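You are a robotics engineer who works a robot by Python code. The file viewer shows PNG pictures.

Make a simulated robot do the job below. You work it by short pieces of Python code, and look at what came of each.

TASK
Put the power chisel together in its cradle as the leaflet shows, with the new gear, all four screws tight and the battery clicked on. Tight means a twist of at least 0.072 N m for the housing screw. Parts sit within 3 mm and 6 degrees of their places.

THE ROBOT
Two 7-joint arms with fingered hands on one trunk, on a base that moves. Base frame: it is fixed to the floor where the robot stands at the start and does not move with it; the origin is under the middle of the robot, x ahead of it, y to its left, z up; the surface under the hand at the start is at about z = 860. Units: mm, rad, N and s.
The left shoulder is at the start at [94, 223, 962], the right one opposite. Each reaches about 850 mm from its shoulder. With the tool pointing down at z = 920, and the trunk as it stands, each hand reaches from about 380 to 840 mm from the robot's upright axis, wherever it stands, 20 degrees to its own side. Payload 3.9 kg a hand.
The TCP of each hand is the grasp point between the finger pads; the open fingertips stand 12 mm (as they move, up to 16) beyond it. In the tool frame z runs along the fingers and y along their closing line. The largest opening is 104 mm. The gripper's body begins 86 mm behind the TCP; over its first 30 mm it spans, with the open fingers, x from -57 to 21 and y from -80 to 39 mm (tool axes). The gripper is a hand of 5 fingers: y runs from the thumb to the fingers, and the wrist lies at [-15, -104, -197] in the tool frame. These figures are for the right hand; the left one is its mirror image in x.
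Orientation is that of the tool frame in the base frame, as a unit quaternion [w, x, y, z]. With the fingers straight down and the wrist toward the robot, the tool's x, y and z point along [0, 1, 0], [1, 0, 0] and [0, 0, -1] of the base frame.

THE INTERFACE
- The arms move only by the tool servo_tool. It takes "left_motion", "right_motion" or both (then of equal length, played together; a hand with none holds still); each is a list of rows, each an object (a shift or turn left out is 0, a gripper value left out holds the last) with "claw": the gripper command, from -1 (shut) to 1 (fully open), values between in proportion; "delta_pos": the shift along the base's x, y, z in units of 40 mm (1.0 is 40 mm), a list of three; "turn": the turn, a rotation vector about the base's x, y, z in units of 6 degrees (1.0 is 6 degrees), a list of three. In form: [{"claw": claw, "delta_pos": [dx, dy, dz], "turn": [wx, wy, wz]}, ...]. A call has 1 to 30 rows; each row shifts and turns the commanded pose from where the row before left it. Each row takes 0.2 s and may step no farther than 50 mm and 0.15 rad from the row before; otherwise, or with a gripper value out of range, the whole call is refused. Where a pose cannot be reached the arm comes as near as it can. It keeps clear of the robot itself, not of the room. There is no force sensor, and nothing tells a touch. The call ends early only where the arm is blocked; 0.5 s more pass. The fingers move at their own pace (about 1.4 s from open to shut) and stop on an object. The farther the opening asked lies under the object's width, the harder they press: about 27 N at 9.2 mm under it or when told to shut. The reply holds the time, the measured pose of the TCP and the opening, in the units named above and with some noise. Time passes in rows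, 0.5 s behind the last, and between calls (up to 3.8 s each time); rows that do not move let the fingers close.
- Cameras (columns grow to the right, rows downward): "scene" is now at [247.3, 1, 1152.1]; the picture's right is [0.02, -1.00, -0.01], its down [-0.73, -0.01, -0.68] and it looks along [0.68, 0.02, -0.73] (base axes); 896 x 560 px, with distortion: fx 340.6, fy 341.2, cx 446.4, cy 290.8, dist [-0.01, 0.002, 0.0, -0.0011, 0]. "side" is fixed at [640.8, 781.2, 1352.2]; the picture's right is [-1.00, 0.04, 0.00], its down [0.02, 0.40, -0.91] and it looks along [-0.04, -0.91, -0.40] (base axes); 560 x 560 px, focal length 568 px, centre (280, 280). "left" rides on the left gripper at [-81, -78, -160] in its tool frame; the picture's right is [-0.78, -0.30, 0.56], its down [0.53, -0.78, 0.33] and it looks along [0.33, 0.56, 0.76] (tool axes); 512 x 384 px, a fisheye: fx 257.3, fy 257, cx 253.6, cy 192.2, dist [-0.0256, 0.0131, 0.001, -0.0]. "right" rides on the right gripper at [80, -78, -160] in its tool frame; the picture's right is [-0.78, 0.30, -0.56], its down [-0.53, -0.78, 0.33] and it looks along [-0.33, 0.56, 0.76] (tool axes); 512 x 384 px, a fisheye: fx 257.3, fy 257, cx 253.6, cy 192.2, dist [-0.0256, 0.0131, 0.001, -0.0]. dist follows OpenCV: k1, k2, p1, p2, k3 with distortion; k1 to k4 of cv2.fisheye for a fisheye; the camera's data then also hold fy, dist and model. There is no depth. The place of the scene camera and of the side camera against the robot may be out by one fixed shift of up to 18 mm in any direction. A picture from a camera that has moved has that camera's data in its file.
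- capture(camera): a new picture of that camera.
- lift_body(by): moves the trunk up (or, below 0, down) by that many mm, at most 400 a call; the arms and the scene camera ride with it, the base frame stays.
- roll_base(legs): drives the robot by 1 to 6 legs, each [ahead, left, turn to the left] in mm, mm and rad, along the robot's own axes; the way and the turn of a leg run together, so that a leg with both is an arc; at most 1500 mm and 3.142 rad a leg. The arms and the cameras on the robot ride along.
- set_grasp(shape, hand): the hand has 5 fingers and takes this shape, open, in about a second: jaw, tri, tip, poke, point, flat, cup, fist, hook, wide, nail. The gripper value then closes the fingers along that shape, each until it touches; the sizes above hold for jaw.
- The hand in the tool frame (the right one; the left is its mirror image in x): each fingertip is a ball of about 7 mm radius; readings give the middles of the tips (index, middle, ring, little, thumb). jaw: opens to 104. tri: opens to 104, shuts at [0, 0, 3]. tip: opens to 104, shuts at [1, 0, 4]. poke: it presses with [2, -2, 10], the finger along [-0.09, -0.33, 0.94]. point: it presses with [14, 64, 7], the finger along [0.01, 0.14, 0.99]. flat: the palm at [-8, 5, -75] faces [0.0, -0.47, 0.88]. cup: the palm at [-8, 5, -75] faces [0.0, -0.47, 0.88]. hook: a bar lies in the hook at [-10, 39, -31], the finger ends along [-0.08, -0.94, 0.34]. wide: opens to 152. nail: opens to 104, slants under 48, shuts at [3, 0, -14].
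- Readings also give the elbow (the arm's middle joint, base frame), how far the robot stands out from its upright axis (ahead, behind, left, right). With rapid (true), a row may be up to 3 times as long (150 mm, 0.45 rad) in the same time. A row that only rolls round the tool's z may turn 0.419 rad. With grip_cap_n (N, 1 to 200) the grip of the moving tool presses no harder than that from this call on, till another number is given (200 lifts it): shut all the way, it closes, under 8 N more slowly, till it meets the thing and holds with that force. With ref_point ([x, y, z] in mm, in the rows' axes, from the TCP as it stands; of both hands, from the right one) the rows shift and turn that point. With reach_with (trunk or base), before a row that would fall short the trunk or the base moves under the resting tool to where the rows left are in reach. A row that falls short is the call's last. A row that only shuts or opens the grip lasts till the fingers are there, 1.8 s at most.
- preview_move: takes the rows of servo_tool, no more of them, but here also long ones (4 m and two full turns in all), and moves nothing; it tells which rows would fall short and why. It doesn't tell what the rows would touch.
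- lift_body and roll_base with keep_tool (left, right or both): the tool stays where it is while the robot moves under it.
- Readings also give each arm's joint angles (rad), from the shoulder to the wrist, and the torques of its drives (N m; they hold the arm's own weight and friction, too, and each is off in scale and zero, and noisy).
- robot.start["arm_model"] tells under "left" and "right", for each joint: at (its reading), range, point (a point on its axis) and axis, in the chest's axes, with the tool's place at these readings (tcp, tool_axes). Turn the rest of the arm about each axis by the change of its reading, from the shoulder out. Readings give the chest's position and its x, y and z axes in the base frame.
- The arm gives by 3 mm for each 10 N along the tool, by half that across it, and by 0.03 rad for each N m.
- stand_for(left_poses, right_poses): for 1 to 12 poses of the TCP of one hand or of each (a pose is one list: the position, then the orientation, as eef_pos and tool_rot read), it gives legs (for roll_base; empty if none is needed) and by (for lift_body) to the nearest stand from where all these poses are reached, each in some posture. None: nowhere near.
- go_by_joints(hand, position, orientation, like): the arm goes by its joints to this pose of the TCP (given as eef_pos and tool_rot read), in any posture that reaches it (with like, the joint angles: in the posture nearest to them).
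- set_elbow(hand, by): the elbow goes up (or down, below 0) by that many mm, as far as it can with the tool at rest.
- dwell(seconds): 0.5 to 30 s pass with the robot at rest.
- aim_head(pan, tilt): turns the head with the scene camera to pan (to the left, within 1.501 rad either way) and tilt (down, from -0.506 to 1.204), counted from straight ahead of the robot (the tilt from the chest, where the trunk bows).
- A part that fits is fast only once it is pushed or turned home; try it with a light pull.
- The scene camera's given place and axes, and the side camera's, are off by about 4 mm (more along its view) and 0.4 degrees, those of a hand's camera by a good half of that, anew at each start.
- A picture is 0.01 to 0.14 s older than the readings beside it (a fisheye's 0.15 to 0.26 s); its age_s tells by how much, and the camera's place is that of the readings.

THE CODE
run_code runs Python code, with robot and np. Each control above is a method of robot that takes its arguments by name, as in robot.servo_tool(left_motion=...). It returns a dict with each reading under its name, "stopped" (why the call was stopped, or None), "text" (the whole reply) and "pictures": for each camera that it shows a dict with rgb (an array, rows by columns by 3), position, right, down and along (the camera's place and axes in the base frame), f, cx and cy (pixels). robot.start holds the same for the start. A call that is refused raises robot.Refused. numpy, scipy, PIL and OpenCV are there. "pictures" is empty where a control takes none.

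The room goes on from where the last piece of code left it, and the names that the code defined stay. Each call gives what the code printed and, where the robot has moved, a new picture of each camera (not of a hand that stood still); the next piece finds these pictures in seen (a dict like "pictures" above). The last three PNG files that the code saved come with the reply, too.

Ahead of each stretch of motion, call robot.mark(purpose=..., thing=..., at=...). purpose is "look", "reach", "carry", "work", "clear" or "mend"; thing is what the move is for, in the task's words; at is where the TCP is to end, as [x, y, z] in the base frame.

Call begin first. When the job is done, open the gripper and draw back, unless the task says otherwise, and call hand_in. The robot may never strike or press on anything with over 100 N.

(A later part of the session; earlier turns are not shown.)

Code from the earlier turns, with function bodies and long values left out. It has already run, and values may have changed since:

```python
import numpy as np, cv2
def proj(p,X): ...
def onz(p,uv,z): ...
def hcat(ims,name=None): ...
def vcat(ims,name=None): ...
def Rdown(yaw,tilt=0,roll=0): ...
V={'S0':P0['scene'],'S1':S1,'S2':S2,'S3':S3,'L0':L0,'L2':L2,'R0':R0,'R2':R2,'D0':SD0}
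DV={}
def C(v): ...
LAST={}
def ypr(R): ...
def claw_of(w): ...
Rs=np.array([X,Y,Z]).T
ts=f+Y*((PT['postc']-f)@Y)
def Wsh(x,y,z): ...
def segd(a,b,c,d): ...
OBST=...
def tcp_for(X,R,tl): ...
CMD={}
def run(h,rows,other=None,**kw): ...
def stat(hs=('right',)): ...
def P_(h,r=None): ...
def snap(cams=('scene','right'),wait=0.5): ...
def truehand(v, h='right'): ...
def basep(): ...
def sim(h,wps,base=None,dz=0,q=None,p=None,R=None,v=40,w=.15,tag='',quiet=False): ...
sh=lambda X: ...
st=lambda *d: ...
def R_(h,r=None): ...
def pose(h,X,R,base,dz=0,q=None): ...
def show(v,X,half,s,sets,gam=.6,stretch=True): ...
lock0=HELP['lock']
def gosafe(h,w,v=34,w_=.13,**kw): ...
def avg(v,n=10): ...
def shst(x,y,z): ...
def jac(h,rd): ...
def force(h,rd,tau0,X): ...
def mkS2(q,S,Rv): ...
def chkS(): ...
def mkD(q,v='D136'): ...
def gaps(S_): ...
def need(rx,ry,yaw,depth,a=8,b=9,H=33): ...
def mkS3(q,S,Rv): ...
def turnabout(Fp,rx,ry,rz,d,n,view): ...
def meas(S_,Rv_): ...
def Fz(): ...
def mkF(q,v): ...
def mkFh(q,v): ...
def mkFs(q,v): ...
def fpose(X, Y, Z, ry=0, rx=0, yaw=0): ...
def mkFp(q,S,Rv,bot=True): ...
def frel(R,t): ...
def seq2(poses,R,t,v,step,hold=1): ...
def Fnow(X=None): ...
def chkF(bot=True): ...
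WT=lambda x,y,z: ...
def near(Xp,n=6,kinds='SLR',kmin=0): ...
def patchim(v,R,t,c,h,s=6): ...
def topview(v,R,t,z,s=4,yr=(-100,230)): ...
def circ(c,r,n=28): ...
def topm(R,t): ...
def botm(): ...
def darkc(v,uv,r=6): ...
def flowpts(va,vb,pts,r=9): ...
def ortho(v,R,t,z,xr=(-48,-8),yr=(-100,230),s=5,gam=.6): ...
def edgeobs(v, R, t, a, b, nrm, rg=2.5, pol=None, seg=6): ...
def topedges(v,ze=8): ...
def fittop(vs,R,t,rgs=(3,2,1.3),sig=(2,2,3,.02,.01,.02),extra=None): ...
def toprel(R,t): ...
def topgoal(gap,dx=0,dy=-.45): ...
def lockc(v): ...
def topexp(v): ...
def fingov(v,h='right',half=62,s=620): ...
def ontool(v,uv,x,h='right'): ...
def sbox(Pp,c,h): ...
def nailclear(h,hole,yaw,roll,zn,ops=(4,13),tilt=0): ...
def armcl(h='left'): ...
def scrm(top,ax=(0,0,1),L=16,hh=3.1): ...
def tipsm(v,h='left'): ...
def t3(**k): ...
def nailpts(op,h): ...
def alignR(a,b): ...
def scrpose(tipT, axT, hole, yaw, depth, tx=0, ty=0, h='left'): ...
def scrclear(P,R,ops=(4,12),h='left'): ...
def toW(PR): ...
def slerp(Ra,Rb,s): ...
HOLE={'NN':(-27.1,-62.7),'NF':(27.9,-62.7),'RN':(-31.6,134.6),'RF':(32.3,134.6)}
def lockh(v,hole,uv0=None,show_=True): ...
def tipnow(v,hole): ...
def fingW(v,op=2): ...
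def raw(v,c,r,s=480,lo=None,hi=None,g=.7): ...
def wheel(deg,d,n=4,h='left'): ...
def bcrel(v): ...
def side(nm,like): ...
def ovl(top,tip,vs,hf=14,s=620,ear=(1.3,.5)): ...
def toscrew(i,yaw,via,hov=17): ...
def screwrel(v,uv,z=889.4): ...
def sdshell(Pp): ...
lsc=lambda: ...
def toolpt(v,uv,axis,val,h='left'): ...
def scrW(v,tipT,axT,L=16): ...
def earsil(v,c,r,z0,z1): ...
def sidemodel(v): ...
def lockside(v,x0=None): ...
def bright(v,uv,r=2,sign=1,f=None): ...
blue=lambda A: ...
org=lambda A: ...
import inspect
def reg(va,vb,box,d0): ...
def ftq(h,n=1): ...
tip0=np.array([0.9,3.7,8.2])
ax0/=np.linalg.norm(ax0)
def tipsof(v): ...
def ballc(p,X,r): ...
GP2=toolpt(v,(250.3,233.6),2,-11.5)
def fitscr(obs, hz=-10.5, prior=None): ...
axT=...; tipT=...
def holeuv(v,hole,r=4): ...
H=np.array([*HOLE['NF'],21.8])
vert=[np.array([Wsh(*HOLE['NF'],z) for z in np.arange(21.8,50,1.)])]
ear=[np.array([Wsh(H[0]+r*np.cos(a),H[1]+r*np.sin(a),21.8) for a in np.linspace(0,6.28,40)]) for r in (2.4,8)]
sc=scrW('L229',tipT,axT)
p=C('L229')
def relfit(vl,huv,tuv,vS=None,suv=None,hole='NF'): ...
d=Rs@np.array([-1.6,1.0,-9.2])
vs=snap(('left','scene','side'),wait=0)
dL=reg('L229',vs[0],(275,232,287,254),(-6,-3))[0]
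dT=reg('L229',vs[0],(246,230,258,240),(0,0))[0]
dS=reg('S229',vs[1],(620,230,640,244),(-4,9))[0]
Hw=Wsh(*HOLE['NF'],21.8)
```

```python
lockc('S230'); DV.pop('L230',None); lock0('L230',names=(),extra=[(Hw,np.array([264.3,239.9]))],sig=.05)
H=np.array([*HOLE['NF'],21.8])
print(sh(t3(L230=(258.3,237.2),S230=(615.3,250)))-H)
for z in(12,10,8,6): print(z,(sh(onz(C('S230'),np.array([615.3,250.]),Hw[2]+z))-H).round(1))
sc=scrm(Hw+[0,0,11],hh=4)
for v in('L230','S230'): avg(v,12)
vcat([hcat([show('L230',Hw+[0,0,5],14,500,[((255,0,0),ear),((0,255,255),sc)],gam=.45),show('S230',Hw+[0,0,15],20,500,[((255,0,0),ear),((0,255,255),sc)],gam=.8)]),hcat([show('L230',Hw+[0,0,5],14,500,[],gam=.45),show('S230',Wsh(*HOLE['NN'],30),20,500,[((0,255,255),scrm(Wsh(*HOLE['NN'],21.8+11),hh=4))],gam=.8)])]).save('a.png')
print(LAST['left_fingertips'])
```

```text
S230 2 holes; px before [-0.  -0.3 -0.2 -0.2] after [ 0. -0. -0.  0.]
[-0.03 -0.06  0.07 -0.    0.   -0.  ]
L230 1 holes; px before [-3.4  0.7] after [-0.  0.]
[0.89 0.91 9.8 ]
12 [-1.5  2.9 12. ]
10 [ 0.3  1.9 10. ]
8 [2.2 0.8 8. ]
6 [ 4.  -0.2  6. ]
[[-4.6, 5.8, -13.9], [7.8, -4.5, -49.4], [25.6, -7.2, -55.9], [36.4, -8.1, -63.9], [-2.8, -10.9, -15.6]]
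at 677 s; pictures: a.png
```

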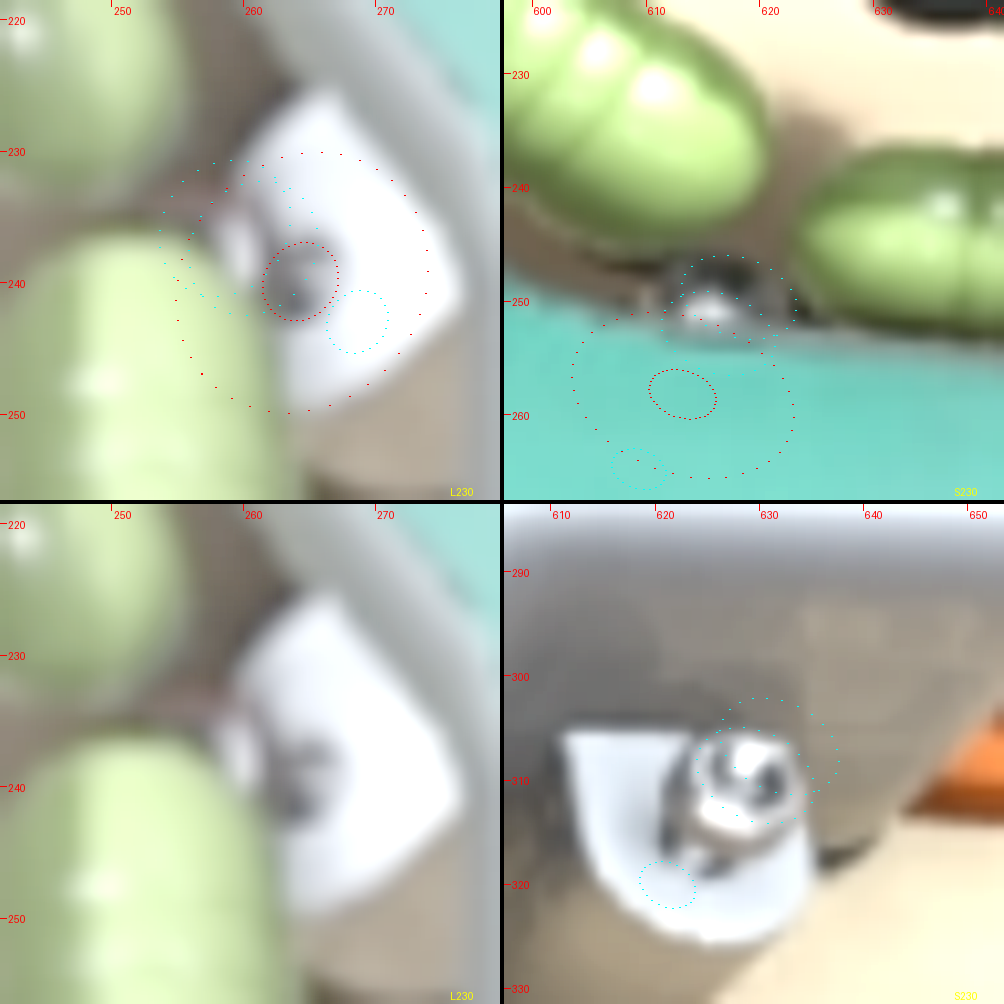

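```python
robot.mark(purpose='clear',thing='housing screw 3',at=[440,-380,945])
run('left',[{'claw':claw_of(16)},st(1,0,6),st(2,1,14),st(4,5,16)],grip_cap_n=5)
stat(['left'])
vs=snap(('left','scene','side'),wait=0)
for v in vs: avg(v,6)
hcat([show(vs[0],Hw+[0,0,5],18,500,[],gam=.6),show(vs[1],Hw+[0,0,15],20,500,[],gam=.8),show(vs[2],Hw+[0,0,10],20,500,[],gam=.8)]).save('a.png')
```

```text
left t 679.0 [ 438.79 -378.24  942.15] ypr [-110.33   -1.24   -9.57] open 17.2 q [ 2.1   0.15 -1.35  1.32  2.27 -1.42 -0.6 ] m-c [-0.74  1.25  0.8 ]
views ['L231', 'S231', 'D231']
at 679 s; pictures: scene, left, side, a.png
```

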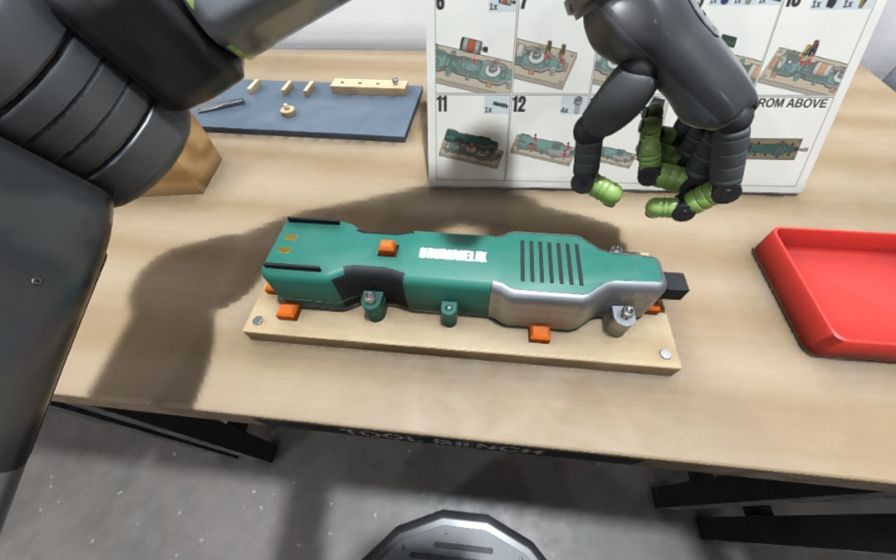

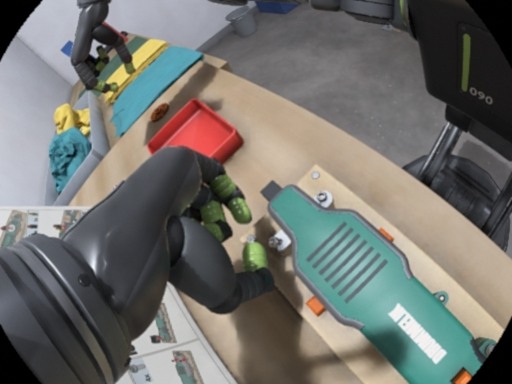

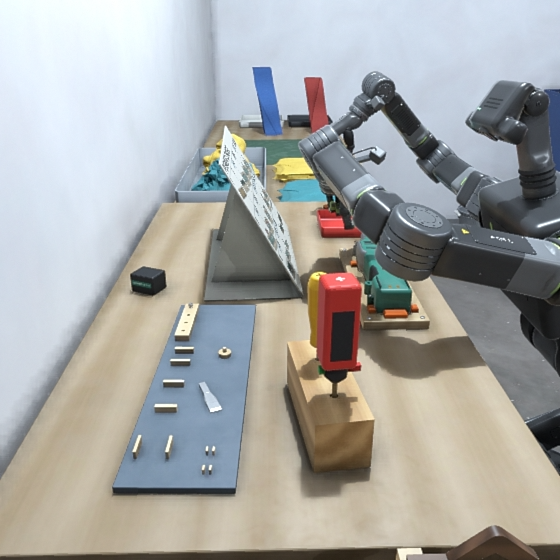

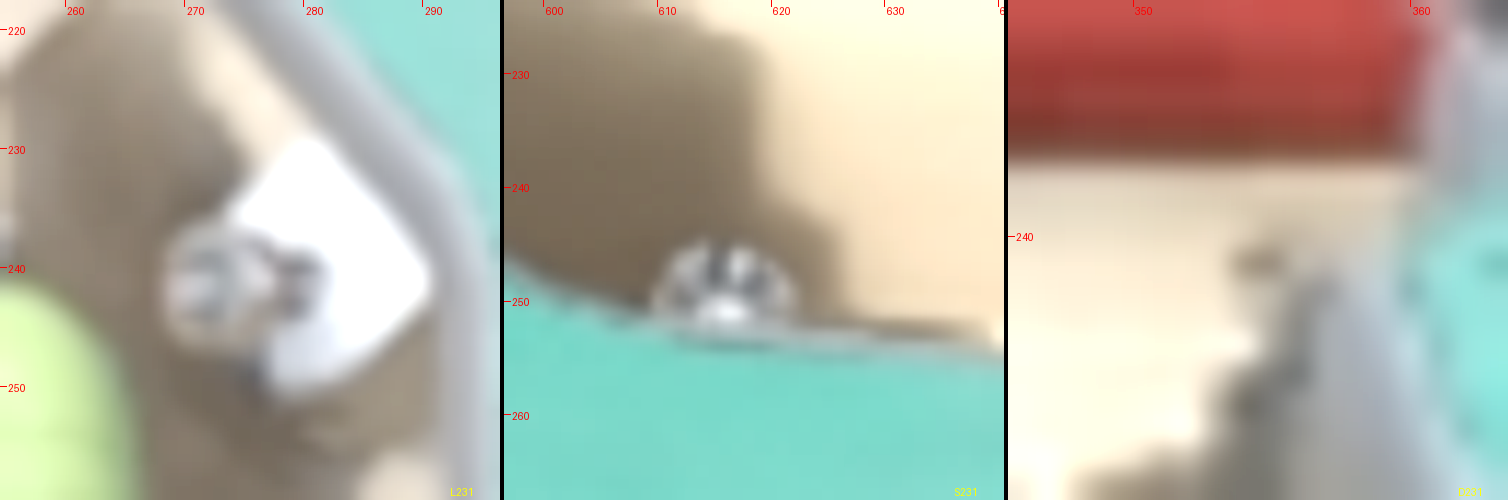

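```python
for v in('L231','S231','D231'): avg(v,12)
dL=reg('L227','L231',(281,231,295,256),(-3,-5))[0]; print(dL)
lockc('S231'); DV.pop('L231',None); huv=np.array([282.3,247.7])+dL[:2]; print(huv)
lock0('L231',names=(),extra=[(Hw,huv)],sig=.05)
for suv in((616,247.8),(616,248.5)): print(sh(t3(L231=(272.3,241.5),S231=suv))-H)
print(sh(t3(L231=(272.3,241.5),D231=(354.6,241.)))-H, sh(t3(S231=(616,248),D231=(354.6,241.)))-H)
top=t3(L231=(272.3,241.5),S231=(616,248)); ax=top-(Hw-[0,0,1]); ax/=np.linalg.norm(ax); sc=scrm(top,ax,hh=4)
hcat([show('L231',Hw+[0,0,5],14,500,[((255,0,0),ear),((0,255,255),sc)],gam=.8,stretch=False),show('S231',Hw+[0,0,15],14,500,[((255,0,0),ear),((0,255,255),sc)],gam=.8),show('D231',Hw+[0,0,5],18,500,[((255,0,0),ear),((0,0,255),sc)],gam=1,stretch=False)]).save('a.png')
```

```text
[-3.26 -6.58  1.05  0.25]
S231 2 holes; px before [-0.2 -0.3 -0.2 -0.2] after [-0. -0. -0.  0.]
[-0.04 -0.07  0.01 -0.    0.   -0.  ]
[279.04 241.12]
L231 1 holes; px before [-1.  -0.4] after [-0. -0.]
[4.   0.07 8.9 ]
[ 4.01 -0.33  7.9 ]
[ 3.06  2.35 13.4 ] [ 1.78  1.42 12.1 ]
at 679 s; pictures: a.png
```

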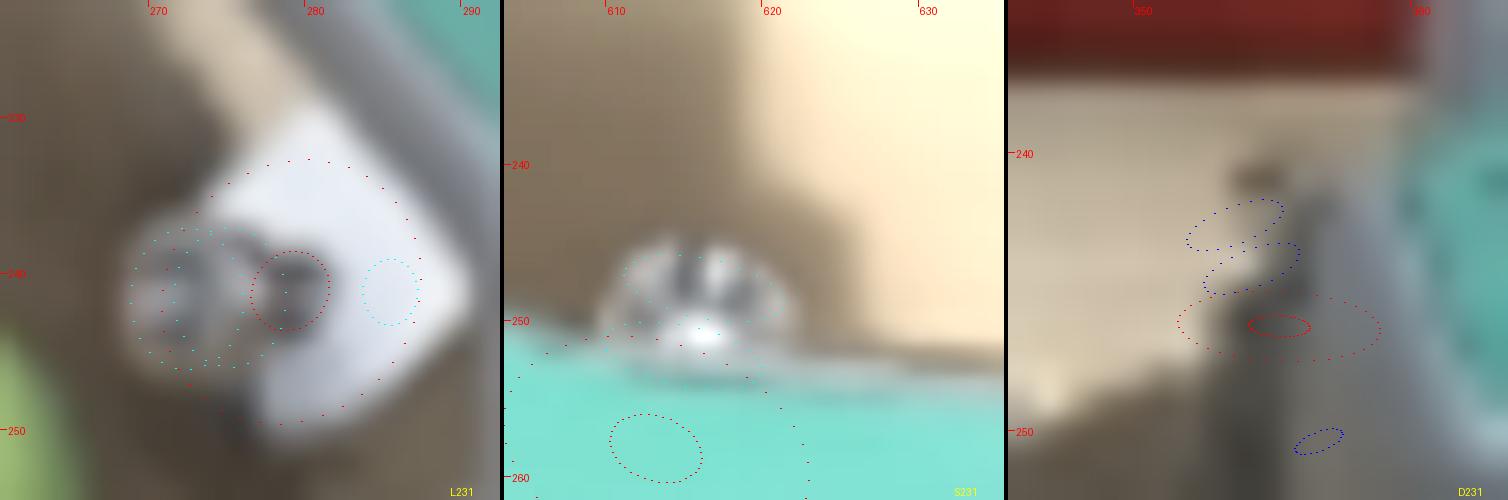

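```python
def scrT(roll,hd=(-5.,-2.4,-10.5)):
    # screw upright while the hand is rolled by 'roll' at the pick; head stays 3.8 below the ball centres along the screw's own axis
    a=Rdown(0,0,roll).T@np.array([0,0,1.]); a=a+np.array([-.05,.04,0]); a/=np.linalg.norm(a); c=np.array([-3.6,-2.4,-14.5]); h=c-3.9*a
    return h-18*a,a
for roll in(1,-10,-20,-30,-40):
    tT,aT=scrT(roll); best=[]
    for yaw in range(-110,-75,2):
        for tx,ty in((0,0),(4,0),(4,-3),(6,0),(3,-5),(5,-4)):
            c=scrclear(*scrpose(tT,aT,HOLE['RF'],yaw,4,tx,ty),ops=(5,12)); best.append((c,yaw,tx,ty))
    best.sort(key=lambda a:-a[0][0]); print(roll,tT.round(1),aT.round(2),best[:3],[b for b in best if b[2]==0][0])
print('NF check',scrclear(*scrpose(tipT,axT,HOLE['NF'],-109.5,-2,6,-4),ops=(5,)))
P,R=truehand('L230','left'); print('L230',scrclear(sh(P),Rs.T@R,ops=(5,)),tipnow('L230',HOLE['NF']))
```

```text
1 [-2.9 -3.3  7.4] [-0.03  0.04 -1.  ] [((-1.6, 't0.8'), -96, 6, 0), ((-2.3, 'i1.0'), -98, 6, 0), ((-2.3, 'i1.0'), -96, 5, -4)] ((-4.0, 't0.8'), -96, 0, 0)
-10 [ 1.2 -3.3  6.8] [-0.22  0.04 -0.97] [((-0.7, 't0.8'), -96, 6, 0), ((-1.4, 'i1.0'), -96, 5, -4), ((-1.5, 'i1.0'), -98, 6, 0)] ((-3.1, 'i1.0'), -96, 0, 0)
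-20 [ 4.8 -3.3  5.7] [-0.38  0.04 -0.92] [((-0.0, 't0.7'), -96, 6, 0), ((-0.6, 'i1.0'), -96, 5, -4), ((-0.8, 'i1.0'), -98, 6, 0)] ((-2.4, 'i1.0'), -96, 0, 0)
-30 [ 8.1 -3.3  4. ] [-0.54  0.04 -0.84] [((0.6, 't0.7'), -96, 6, 0), ((0.1, 'i0.8'), -96, 5, -4), ((-0.1, 'i1.0'), -98, 6, 0)] ((-1.7, 't0.7'), -96, 0, 0)
-40 [11.1 -3.2  1.7] [-0.67  0.04 -0.74] [((1.0, 't0.7'), -96, 6, 0), ((0.6, 'i0.8'), -96, 5, -4), ((0.5, 'i1.0'), -98, 6, 0)] ((-1.2, 't0.7'), -96, 0, 0)
NF check (4.8, 'i0.5')
tip rel hole [0.46 0.11 0.13] axis meets top at [0.45 0.11] slant [ 5.3 -2.5]
L230 (4.4, 'i0.7') (array([ 28.61, -62.09,  21.93]), array([ 0.09, -0.04,  0.99]), array([ 28.6 , -62.09,  21.8 ]))
at 679 s; pictures: none, as the robot has not moved
```

```python
for nm_,(tT,aT) in dict(r1=scrT(1),r15=scrT(-15),r25=scrT(-25),r35=scrT(-35),pocket=(tip0,ax0)).items():
    best=[]
    for yaw in range(-104,-75,2):
        for tx,ty in((6,0),(8,0),(10,0),(8,-4),(8,-6),(6,-8),(9,3)):
            c=scrclear(*scrpose(tT,aT,HOLE['RF'],yaw,3,tx,ty),ops=(5,11)); best.append((c,yaw,tx,ty))
    best.sort(key=lambda a:-a[0][0]); print(nm_,best[:3],[b for b in best if b[2:]==(6,0)][0],[b for b in best if b[2:]==(8,0)][0])
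lockc('L222')
im=ortho('L222',Rs,ts,40,(0,70),(80,200),8) if 'ts' in globals() else None
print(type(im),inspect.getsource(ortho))
im.save('a.png')
```

```text
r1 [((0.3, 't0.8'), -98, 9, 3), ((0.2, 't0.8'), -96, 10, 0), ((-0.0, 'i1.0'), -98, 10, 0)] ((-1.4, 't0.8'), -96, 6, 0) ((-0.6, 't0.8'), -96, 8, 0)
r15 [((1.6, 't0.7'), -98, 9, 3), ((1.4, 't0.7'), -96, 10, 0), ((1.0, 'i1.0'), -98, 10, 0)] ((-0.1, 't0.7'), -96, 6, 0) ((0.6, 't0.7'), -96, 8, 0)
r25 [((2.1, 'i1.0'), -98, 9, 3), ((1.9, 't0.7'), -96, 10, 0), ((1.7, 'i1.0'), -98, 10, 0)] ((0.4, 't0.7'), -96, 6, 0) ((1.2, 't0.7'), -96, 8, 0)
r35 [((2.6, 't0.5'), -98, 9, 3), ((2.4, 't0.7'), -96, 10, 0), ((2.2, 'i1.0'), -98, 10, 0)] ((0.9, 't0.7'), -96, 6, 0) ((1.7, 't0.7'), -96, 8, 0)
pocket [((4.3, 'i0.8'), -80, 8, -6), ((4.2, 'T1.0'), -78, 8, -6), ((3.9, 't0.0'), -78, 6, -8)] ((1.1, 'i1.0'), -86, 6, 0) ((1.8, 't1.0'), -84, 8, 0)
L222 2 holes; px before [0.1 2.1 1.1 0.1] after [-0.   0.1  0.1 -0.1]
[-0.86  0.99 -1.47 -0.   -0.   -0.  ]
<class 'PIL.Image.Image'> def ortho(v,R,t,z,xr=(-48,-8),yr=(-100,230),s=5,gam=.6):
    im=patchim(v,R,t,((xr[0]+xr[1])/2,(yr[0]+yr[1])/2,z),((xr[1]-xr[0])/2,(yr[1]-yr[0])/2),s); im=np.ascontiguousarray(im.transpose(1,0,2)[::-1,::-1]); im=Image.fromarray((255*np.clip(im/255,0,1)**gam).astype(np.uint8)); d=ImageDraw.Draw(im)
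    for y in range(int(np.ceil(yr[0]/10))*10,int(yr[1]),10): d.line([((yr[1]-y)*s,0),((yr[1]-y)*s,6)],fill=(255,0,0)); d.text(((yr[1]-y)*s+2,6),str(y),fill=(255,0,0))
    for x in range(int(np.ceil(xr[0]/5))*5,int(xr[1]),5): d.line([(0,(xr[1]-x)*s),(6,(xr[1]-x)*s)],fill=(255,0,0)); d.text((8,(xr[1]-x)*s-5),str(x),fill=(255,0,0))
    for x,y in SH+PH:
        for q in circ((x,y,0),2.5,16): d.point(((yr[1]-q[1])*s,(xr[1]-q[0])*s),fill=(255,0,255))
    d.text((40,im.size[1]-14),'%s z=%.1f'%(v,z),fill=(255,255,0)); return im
at 679 s; pictures: a.png
```

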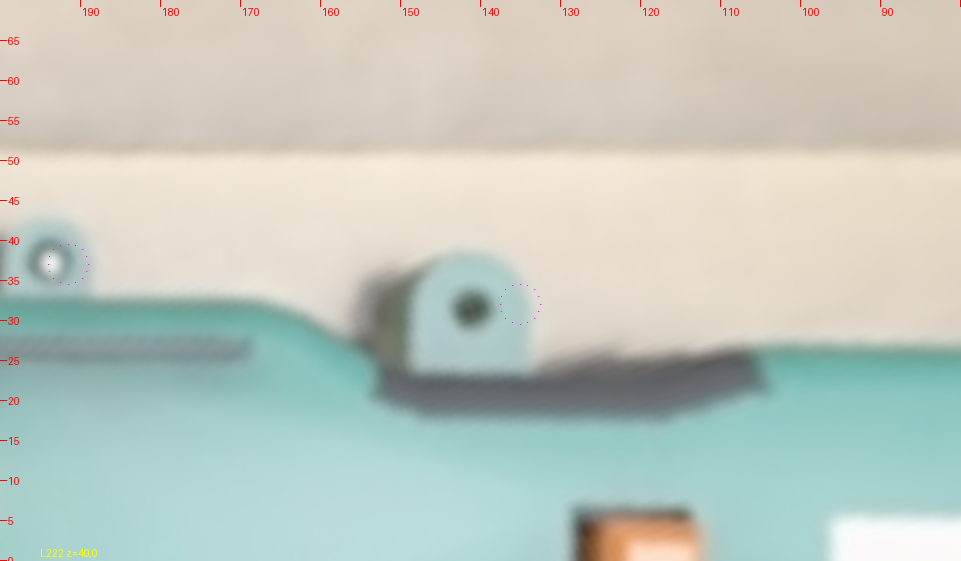

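```python
for k in V:
    rd=V[k].get('rd')
    if rd and k[0] in 'S':
        for h in('left','right'):
            if rd.get(h+'_shape')=='tip' and rd[h+'_opening']<22: print(k,h,rd[h+'_opening'],V[k][h+'_P'].round(),np.round(ypr(V[k][h+'_R'])),np.array(rd[h+'_fingertips'])[[0,1,4]].ravel())
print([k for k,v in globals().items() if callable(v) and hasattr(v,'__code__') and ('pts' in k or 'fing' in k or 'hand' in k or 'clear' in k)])
```

```text
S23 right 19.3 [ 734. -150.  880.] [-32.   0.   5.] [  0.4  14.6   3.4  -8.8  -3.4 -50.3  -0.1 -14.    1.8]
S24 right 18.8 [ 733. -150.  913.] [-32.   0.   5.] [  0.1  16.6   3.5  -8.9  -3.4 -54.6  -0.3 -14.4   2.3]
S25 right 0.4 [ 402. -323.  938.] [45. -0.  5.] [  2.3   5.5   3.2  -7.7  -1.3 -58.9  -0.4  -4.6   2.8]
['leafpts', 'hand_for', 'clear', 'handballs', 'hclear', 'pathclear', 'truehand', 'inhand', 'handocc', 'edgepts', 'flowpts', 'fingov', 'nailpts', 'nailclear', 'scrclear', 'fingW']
at 679 s; pictures: none, as the robot has not moved
```

```python
ims=[show(v,V[v]['right_P']+[0,0,25],60,500,[],gam=.7) for v in('S24','S25')]
for v in('R25','R24','D25'):
    if v in V: ims.append(show(v,V[v]['right_P']+[0,0,15],45,500,[],gam=.7))
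vcat([hcat(ims[:2]),hcat(ims[2:4])]).save('a.png')
```

```text
at 679 s; pictures: a.png
```

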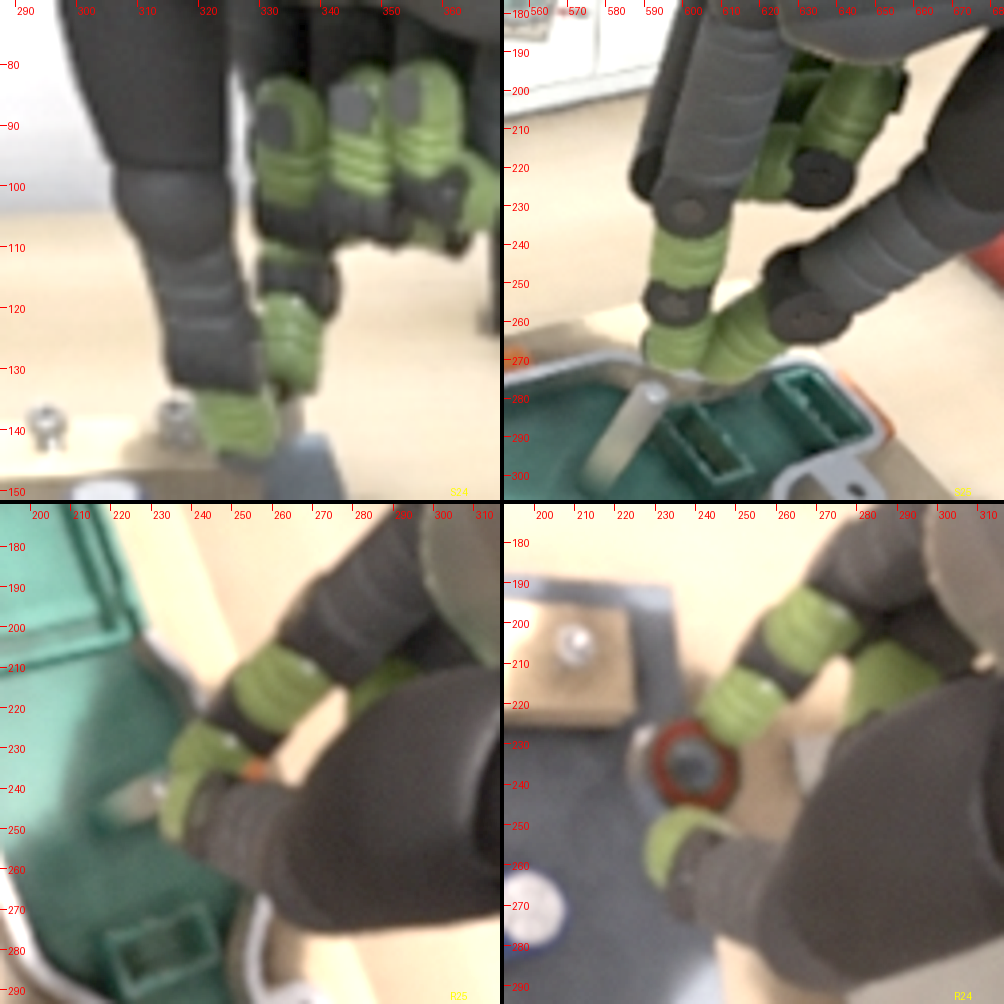

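```python
for v,uv in(('L223',(283.6,203.3)),('L224',(271.3,199.6)),('L226',(287.8,212.))):
    DV.pop(v,None); X=onz(C(v),np.array(uv,float),887.4); print(v,X)
S4=np.array([767.3,-132.4,887.4]); Rk=Rdown(-45,0,1); R0=CMD['left'][1]
pk=tcp_for(S4+[0,0,18],Rk,GP2)
w4=[(np.array([462,-270,985.]),slerp(R0,Rk,.25),None),(np.array([545,-135,978.]),slerp(R0,Rk,.7),claw_of(18)),(np.array([690,-105,955.]),Rk,None),(pk+[-8,6,12],Rk,None),(pk+[0,1,-.5],Rk,None)]
sim('left',w4); print(pk)
r=pose('left',pk-[0,0,18],Rk,basep()[:2],q=np.array(V['L224']['rd']['left_joint angles'])); print(r)
hcat([raw(v,uv,14,400) for v,uv in(('L223',(283,203)),('L224',(271,200)),('L226',(288,212)))]).save('a.png')
```

```text
L223 [ 767.06 -132.32  887.4 ]
L224 [ 765.83 -131.02  887.4 ]
L226 [ 766.46 -131.53  887.4 ]
 rows 14 ikerr 0.003 margin (0.09, 4, 13) {'tool': (21, 'tips', 0), 'leafL': (40, 'tips', 8)} q [ 2.07  0.08 -1.49  0.13  1.92 -1.28 -0.75] elbow [ 409.  -49. 1029.]
[ 772.04 -130.07  893.99]
{'e': 0.0, 'm': np.float64(0.27145778908922336), 'j': np.int64(4), 'cl': (np.float64(44.763725715420975), 'tool', 'upper'), 'q': array([ 1.95,  0.13, -0.86,  0.31,  1.28, -1.33, -0.66]), 'el': array([ 412.38,  -28.21, 1001.79])}
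at 679 s; pictures: a.png
```

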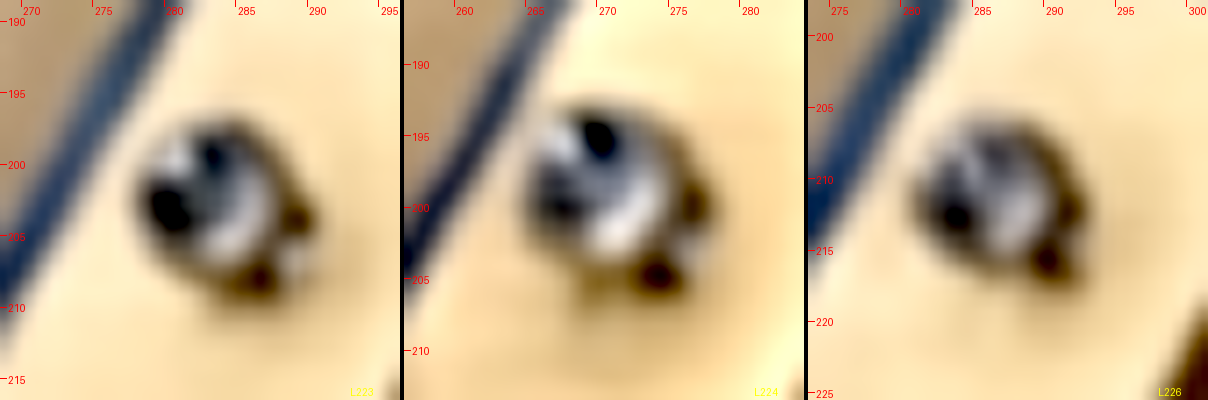

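```python
S4=np.array([767.0,-131.8,887.4])
for yaw in(-35,-38,-41):
    Rk=Rdown(yaw,0,1); pk=tcp_for(S4+[0,0,18],Rk,GP2)
    w4=[(np.array([462,-270,985.]),slerp(R0,Rk,.25),None),(np.array([540,-130,978.]),slerp(R0,Rk,.7),claw_of(18)),(np.array([690,-105,950.]),Rk,None),(pk+[-12,10,10],Rk,None),(pk+[0,1,-.5],Rk,None)]
    q=sim('left',w4,tag=str(yaw))
    sim('left',[(pk-[0,0,18],Rk,None),(pk+[0,0,12],Rk,None)],q=q,tag='  lift')
    for z in(-18,12):
        cam=pk+[0,0,z]+Rk@np.array([-81,-78,-160.]); print('   cam',cam.round(),segd(cam,cam+.1,np.array(OBST['leafL'][0],float),np.array(OBST['leafL'][1],float)).round())
```

```text
-35 rows 14 ikerr 0.000 margin (0.49, 4, 13) {'tool': (22, 'tips', 0), 'leafL': (30, 'cam', 13)} q [ 2.08  0.25 -1.57  0.53  1.82 -1.16 -0.35] elbow [ 403.    8. 1029.]
  lift rows 2 ikerr 0.000 margin (0.45, 4, 1) {'leafL': (29, 'cam', 0)} q [ 2.1   0.23 -1.56  0.49  1.83 -1.18 -0.36] elbow [ 403.    0. 1035.]
   cam [ 659. -153. 1035.] 52.0
   cam [ 659. -153. 1065.] 54.0
-38 rows 14 ikerr 0.000 margin (0.43, 4, 13) {'tool': (22, 'tips', 0), 'leafL': (36, 'cam', 13)} q [ 2.07  0.23 -1.55  0.47  1.85 -1.18 -0.44] elbow [ 405.   -0. 1028.]
  lift rows 2 ikerr 0.000 margin (0.38, 4, 1) {'leafL': (35, 'cam', 0)} q [ 2.09  0.2  -1.54  0.41  1.85 -1.21 -0.46] elbow [ 405.   -9. 1034.]
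   cam [ 658. -147. 1035.] 57.0
   cam [ 658. -147. 1065.] 60.0
-41 rows 14 ikerr 0.000 margin (0.34, 4, 13) {'tool': (22, 'tips', 0), 'leafL': (42, 'cam', 13)} q [ 2.07  0.19 -1.52  0.38  1.88 -1.21 -0.54] elbow [ 407.  -12. 1027.]
  lift rows 2 ikerr 0.000 margin (0.27, 4, 1) {'leafL': (40, 'cam', 0)} q [ 2.09  0.15 -1.52  0.3   1.88 -1.24 -0.58] elbow [ 406.  -24. 1034.]
   cam [ 658. -141. 1035.] 63.0
   cam [ 658. -141. 1065.] 65.0
at 679 s; pictures: none, as the robot has not moved
```

```python
Rk=Rdown(-38,0,1); pk=tcp_for(S4+[0,0,18],Rk,GP2)
robot.mark(purpose='reach',thing='housing screw 4',at=[float(a) for a in pk-[0,0,18]])
w4=[(np.array([462,-270,985.]),slerp(R0,Rk,.25),None),(np.array([540,-130,978.]),slerp(R0,Rk,.7),claw_of(18)),(np.array([690,-105,950.]),Rk,None),(pk+[-12,10,10],Rk,None),(pk+[0,0,-.5],Rk,None)]
gosafe('left',w4,v=40,w_=.14)
vs=snap(('left','scene','side'))
for v in vs: avg(v,5)
stat(['left']); print(armcl())
raw(vs[0],(258,232),24,600,lo=20,hi=255,g=.8).save('a.png')
```

```text
rows 16 err [-0.39  1.8   1.02] [-0.14  0.1  -0.28] meas-cmd [-0.39  1.8   1.02] [-0.14  0.1  -0.28]
views ['L232', 'S232', 'D232']
left t 683.1 [ 771.1  -127.51  894.33] ypr [-38.31  -0.03   0.91] open 18.0 q [ 2.06  0.26 -1.52  0.52  1.82 -1.18 -0.42] m-c [-0.31  1.4   0.85]
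[(86, 'tool', 'upper'), (87, 'ydrv', 'fore')]
at 683 s; pictures: scene, left, side, a.png
```

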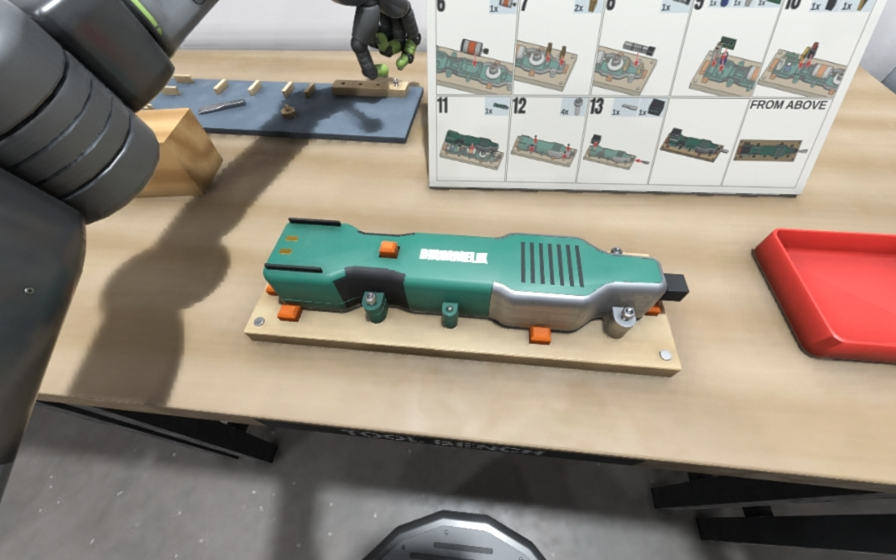

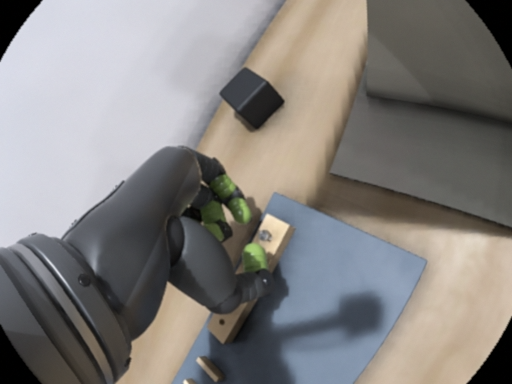

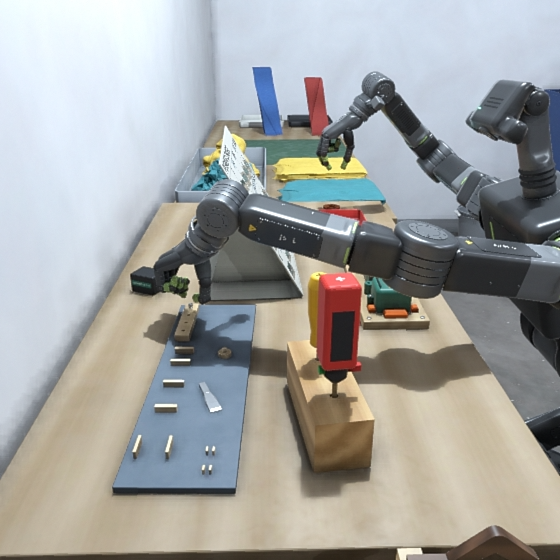

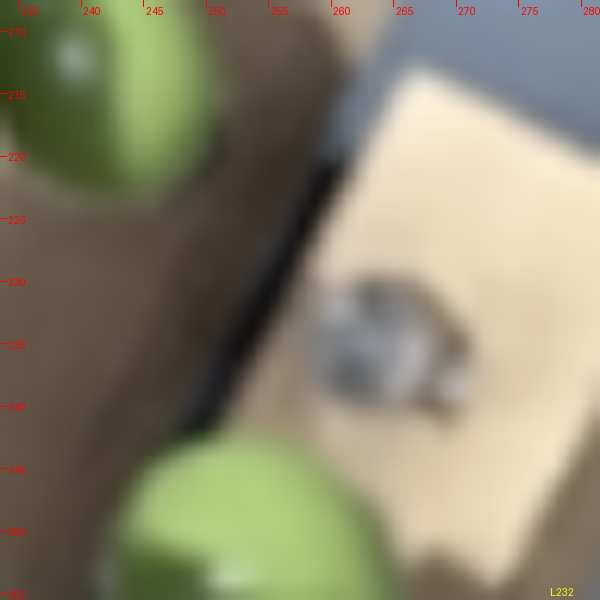

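```python
v='L232'; X=screwrel(v,(264.1,235.1),887.4)
tgt=tcp_for(X,V[v]['left_R'],GP2); d=tgt-V[v]['left_P']; d[2]-=.3; print(tgt,d)
run('left',[st(d[0],d[1],d[2]*.4),st(0,0,d[2]*.4),st(0,0,d[2]*.2)])
vs=snap(('left','scene'))
for v in vs: avg(v,5)
stat(['left'])
hcat([raw('L224',(252,232),24,500,lo=20,hi=255,g=.7),raw(vs[0],(252,232),24,500,lo=20,hi=255,g=.7),show(vs[1],S4,30,500,[],gam=.7)]).save('a.png')
```

```text
screw [ 767.91 -132.52  887.4 ] tool [-6.02  0.59  6.84]
[ 772.34 -129.66  875.98] [  1.23  -2.15 -18.66]
views ['L233', 'S233']
left t 684.9 [ 772.44 -130.47  876.42] ypr [-38.31  -0.1    0.89] open 18.8 q [ 2.04  0.27 -1.52  0.56  1.8  -1.15 -0.4 ] m-c [-0.21  0.59  1.59]
at 685 s; pictures: scene, left, side, a.png
```

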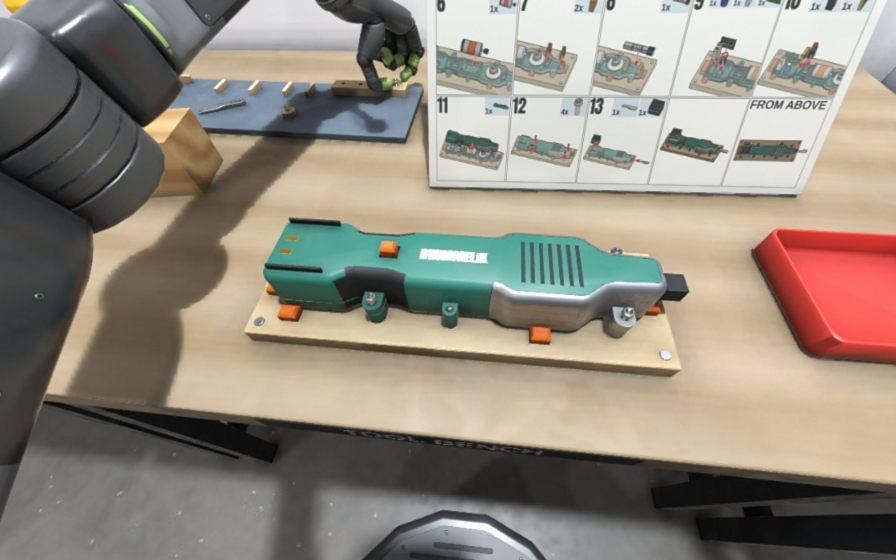

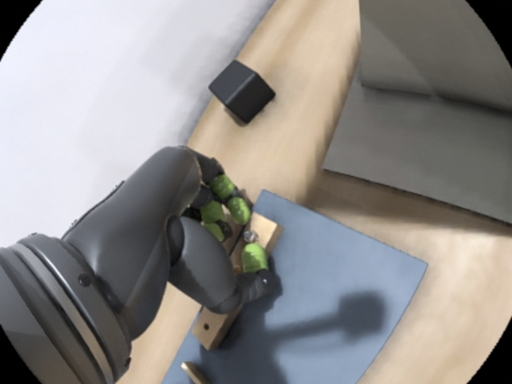

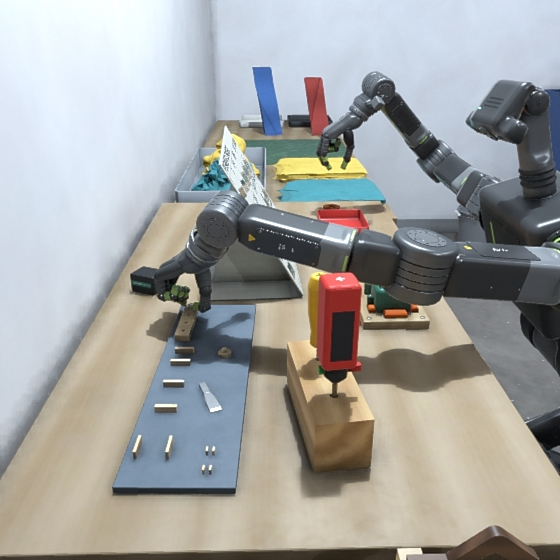

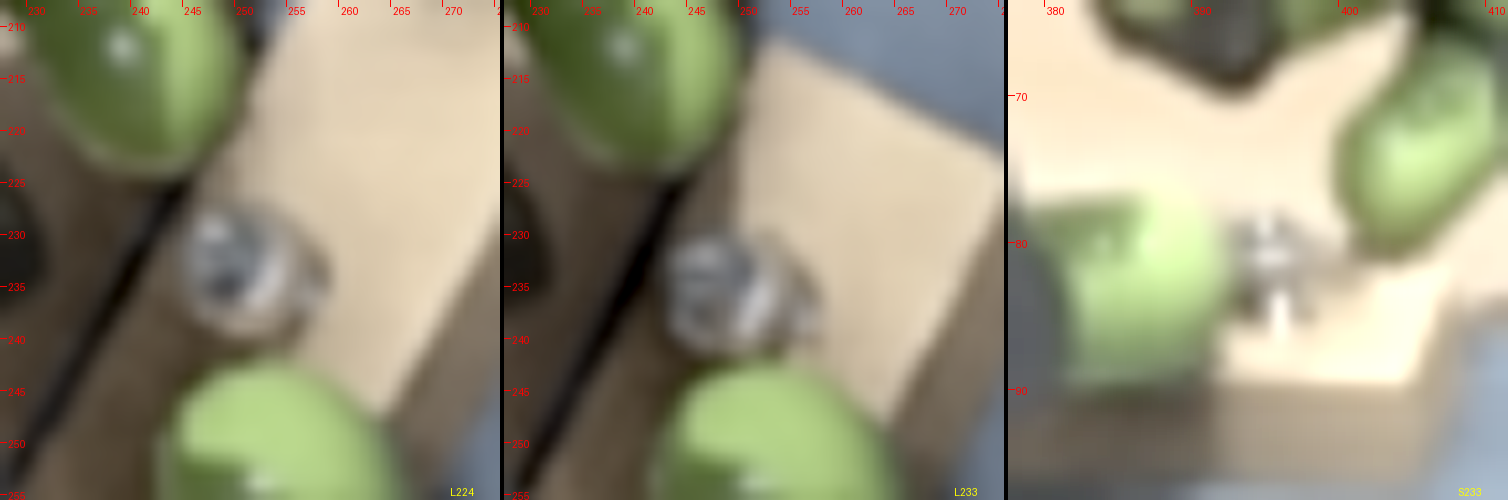

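```python
run('left',[st(0.1,1.4,0)])
vs=snap(('left',),wait=0)
for v in vs: avg(v,5)
stat(['left']); print(reg('L233',vs[0],(245,230,258,241),(1,-1)))
hcat([raw('L224',(252,232),24,500,lo=20,hi=255,g=.7),raw(vs[0],(252,232),24,500,lo=20,hi=255,g=.7)]).save('a.png')
```

```text
views ['L234']
left t 685.4 [ 772.35 -129.11  876.2 ] ypr [-38.13   0.     0.77] open 17.8 q [ 2.04  0.27 -1.51  0.55  1.8  -1.15 -0.41] m-c [-0.4   0.55  1.37]
(array([ 0.34, -0.24,  0.95,  5.2 ]), np.float64(9.059047898618227))
at 685 s; pictures: scene, side, a.png
```

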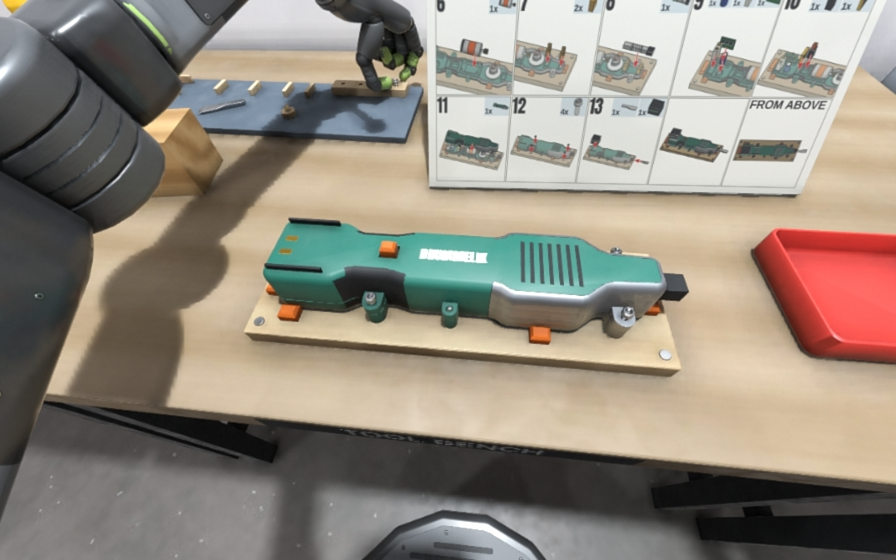

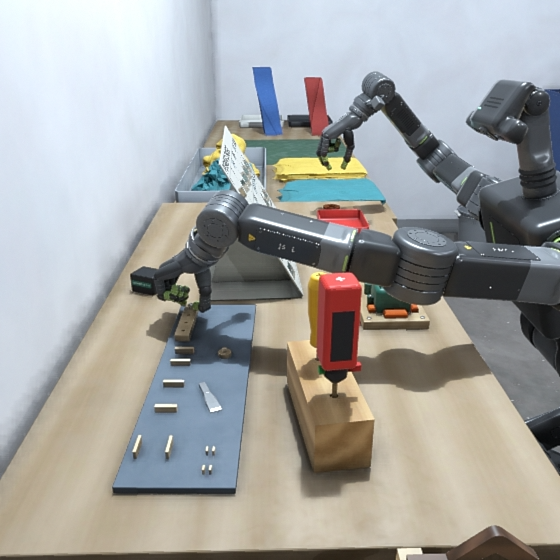

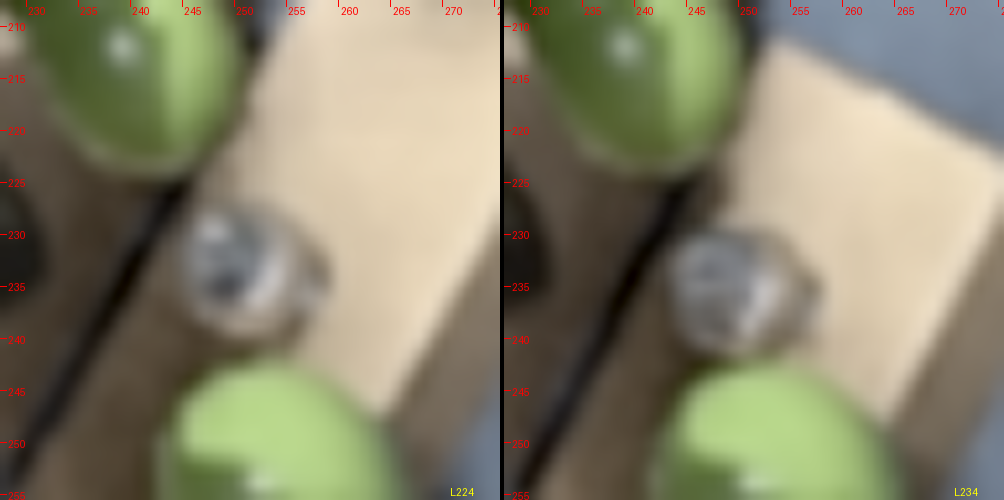

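```python
run('left',[st(0.2,1.0,0),st(0,0,0),{'claw':-1.}],grip_cap_n=5)
stat(['left']); va=snap(('left',),wait=0)[0]; avg(va,4)
robot.mark(purpose='carry',thing='housing screw 4',at=[440,-180,905])
run('left',[st(0,-1,5),st(0,-1,8),st(0,0,8),st(0,0,8)])
stat(['left']); print(LAST['left_fingertips'])
vs=snap(('left','scene','side'),wait=0)
for v in vs: avg(v,6)
Pc=P_('left')+R_('left')@np.array([-3,0,-3])
vcat([hcat([raw(va,(252,232),24,500,lo=20,hi=255,g=.7),raw(vs[0],(252,232),24,500,lo=20,hi=255,g=.7)]),hcat([show(vs[1],Pc,25,500,[],gam=.8),show(vs[2],Pc,25,500,[],gam=.8)])]).save('a.png')
```

```text
left t 687.5 [ 771.34 -128.29  875.87] ypr [-38.17   0.03   0.85] open 4.7 q [ 2.04  0.27 -1.51  0.54  1.8  -1.15 -0.41] m-c [-1.61  0.37  1.04]
views ['L235']
left t 689.6 [ 770.76 -129.93  904.6 ] ypr [-38.12  -0.06   0.99] open 0.1 q [ 2.08  0.23 -1.49  0.48  1.8  -1.21 -0.43] m-c [-2.19  0.73  0.77]
[[-3.1, 4.6, -13.7], [9.2, -3.4, -55.7], [24.5, -4.8, -63.7], [35.4, -6.2, -68.6], [-3.3, -8.0, -15.6]]
views ['L236', 'S236', 'D236']
at 690 s; pictures: scene, left, side, a.png
```

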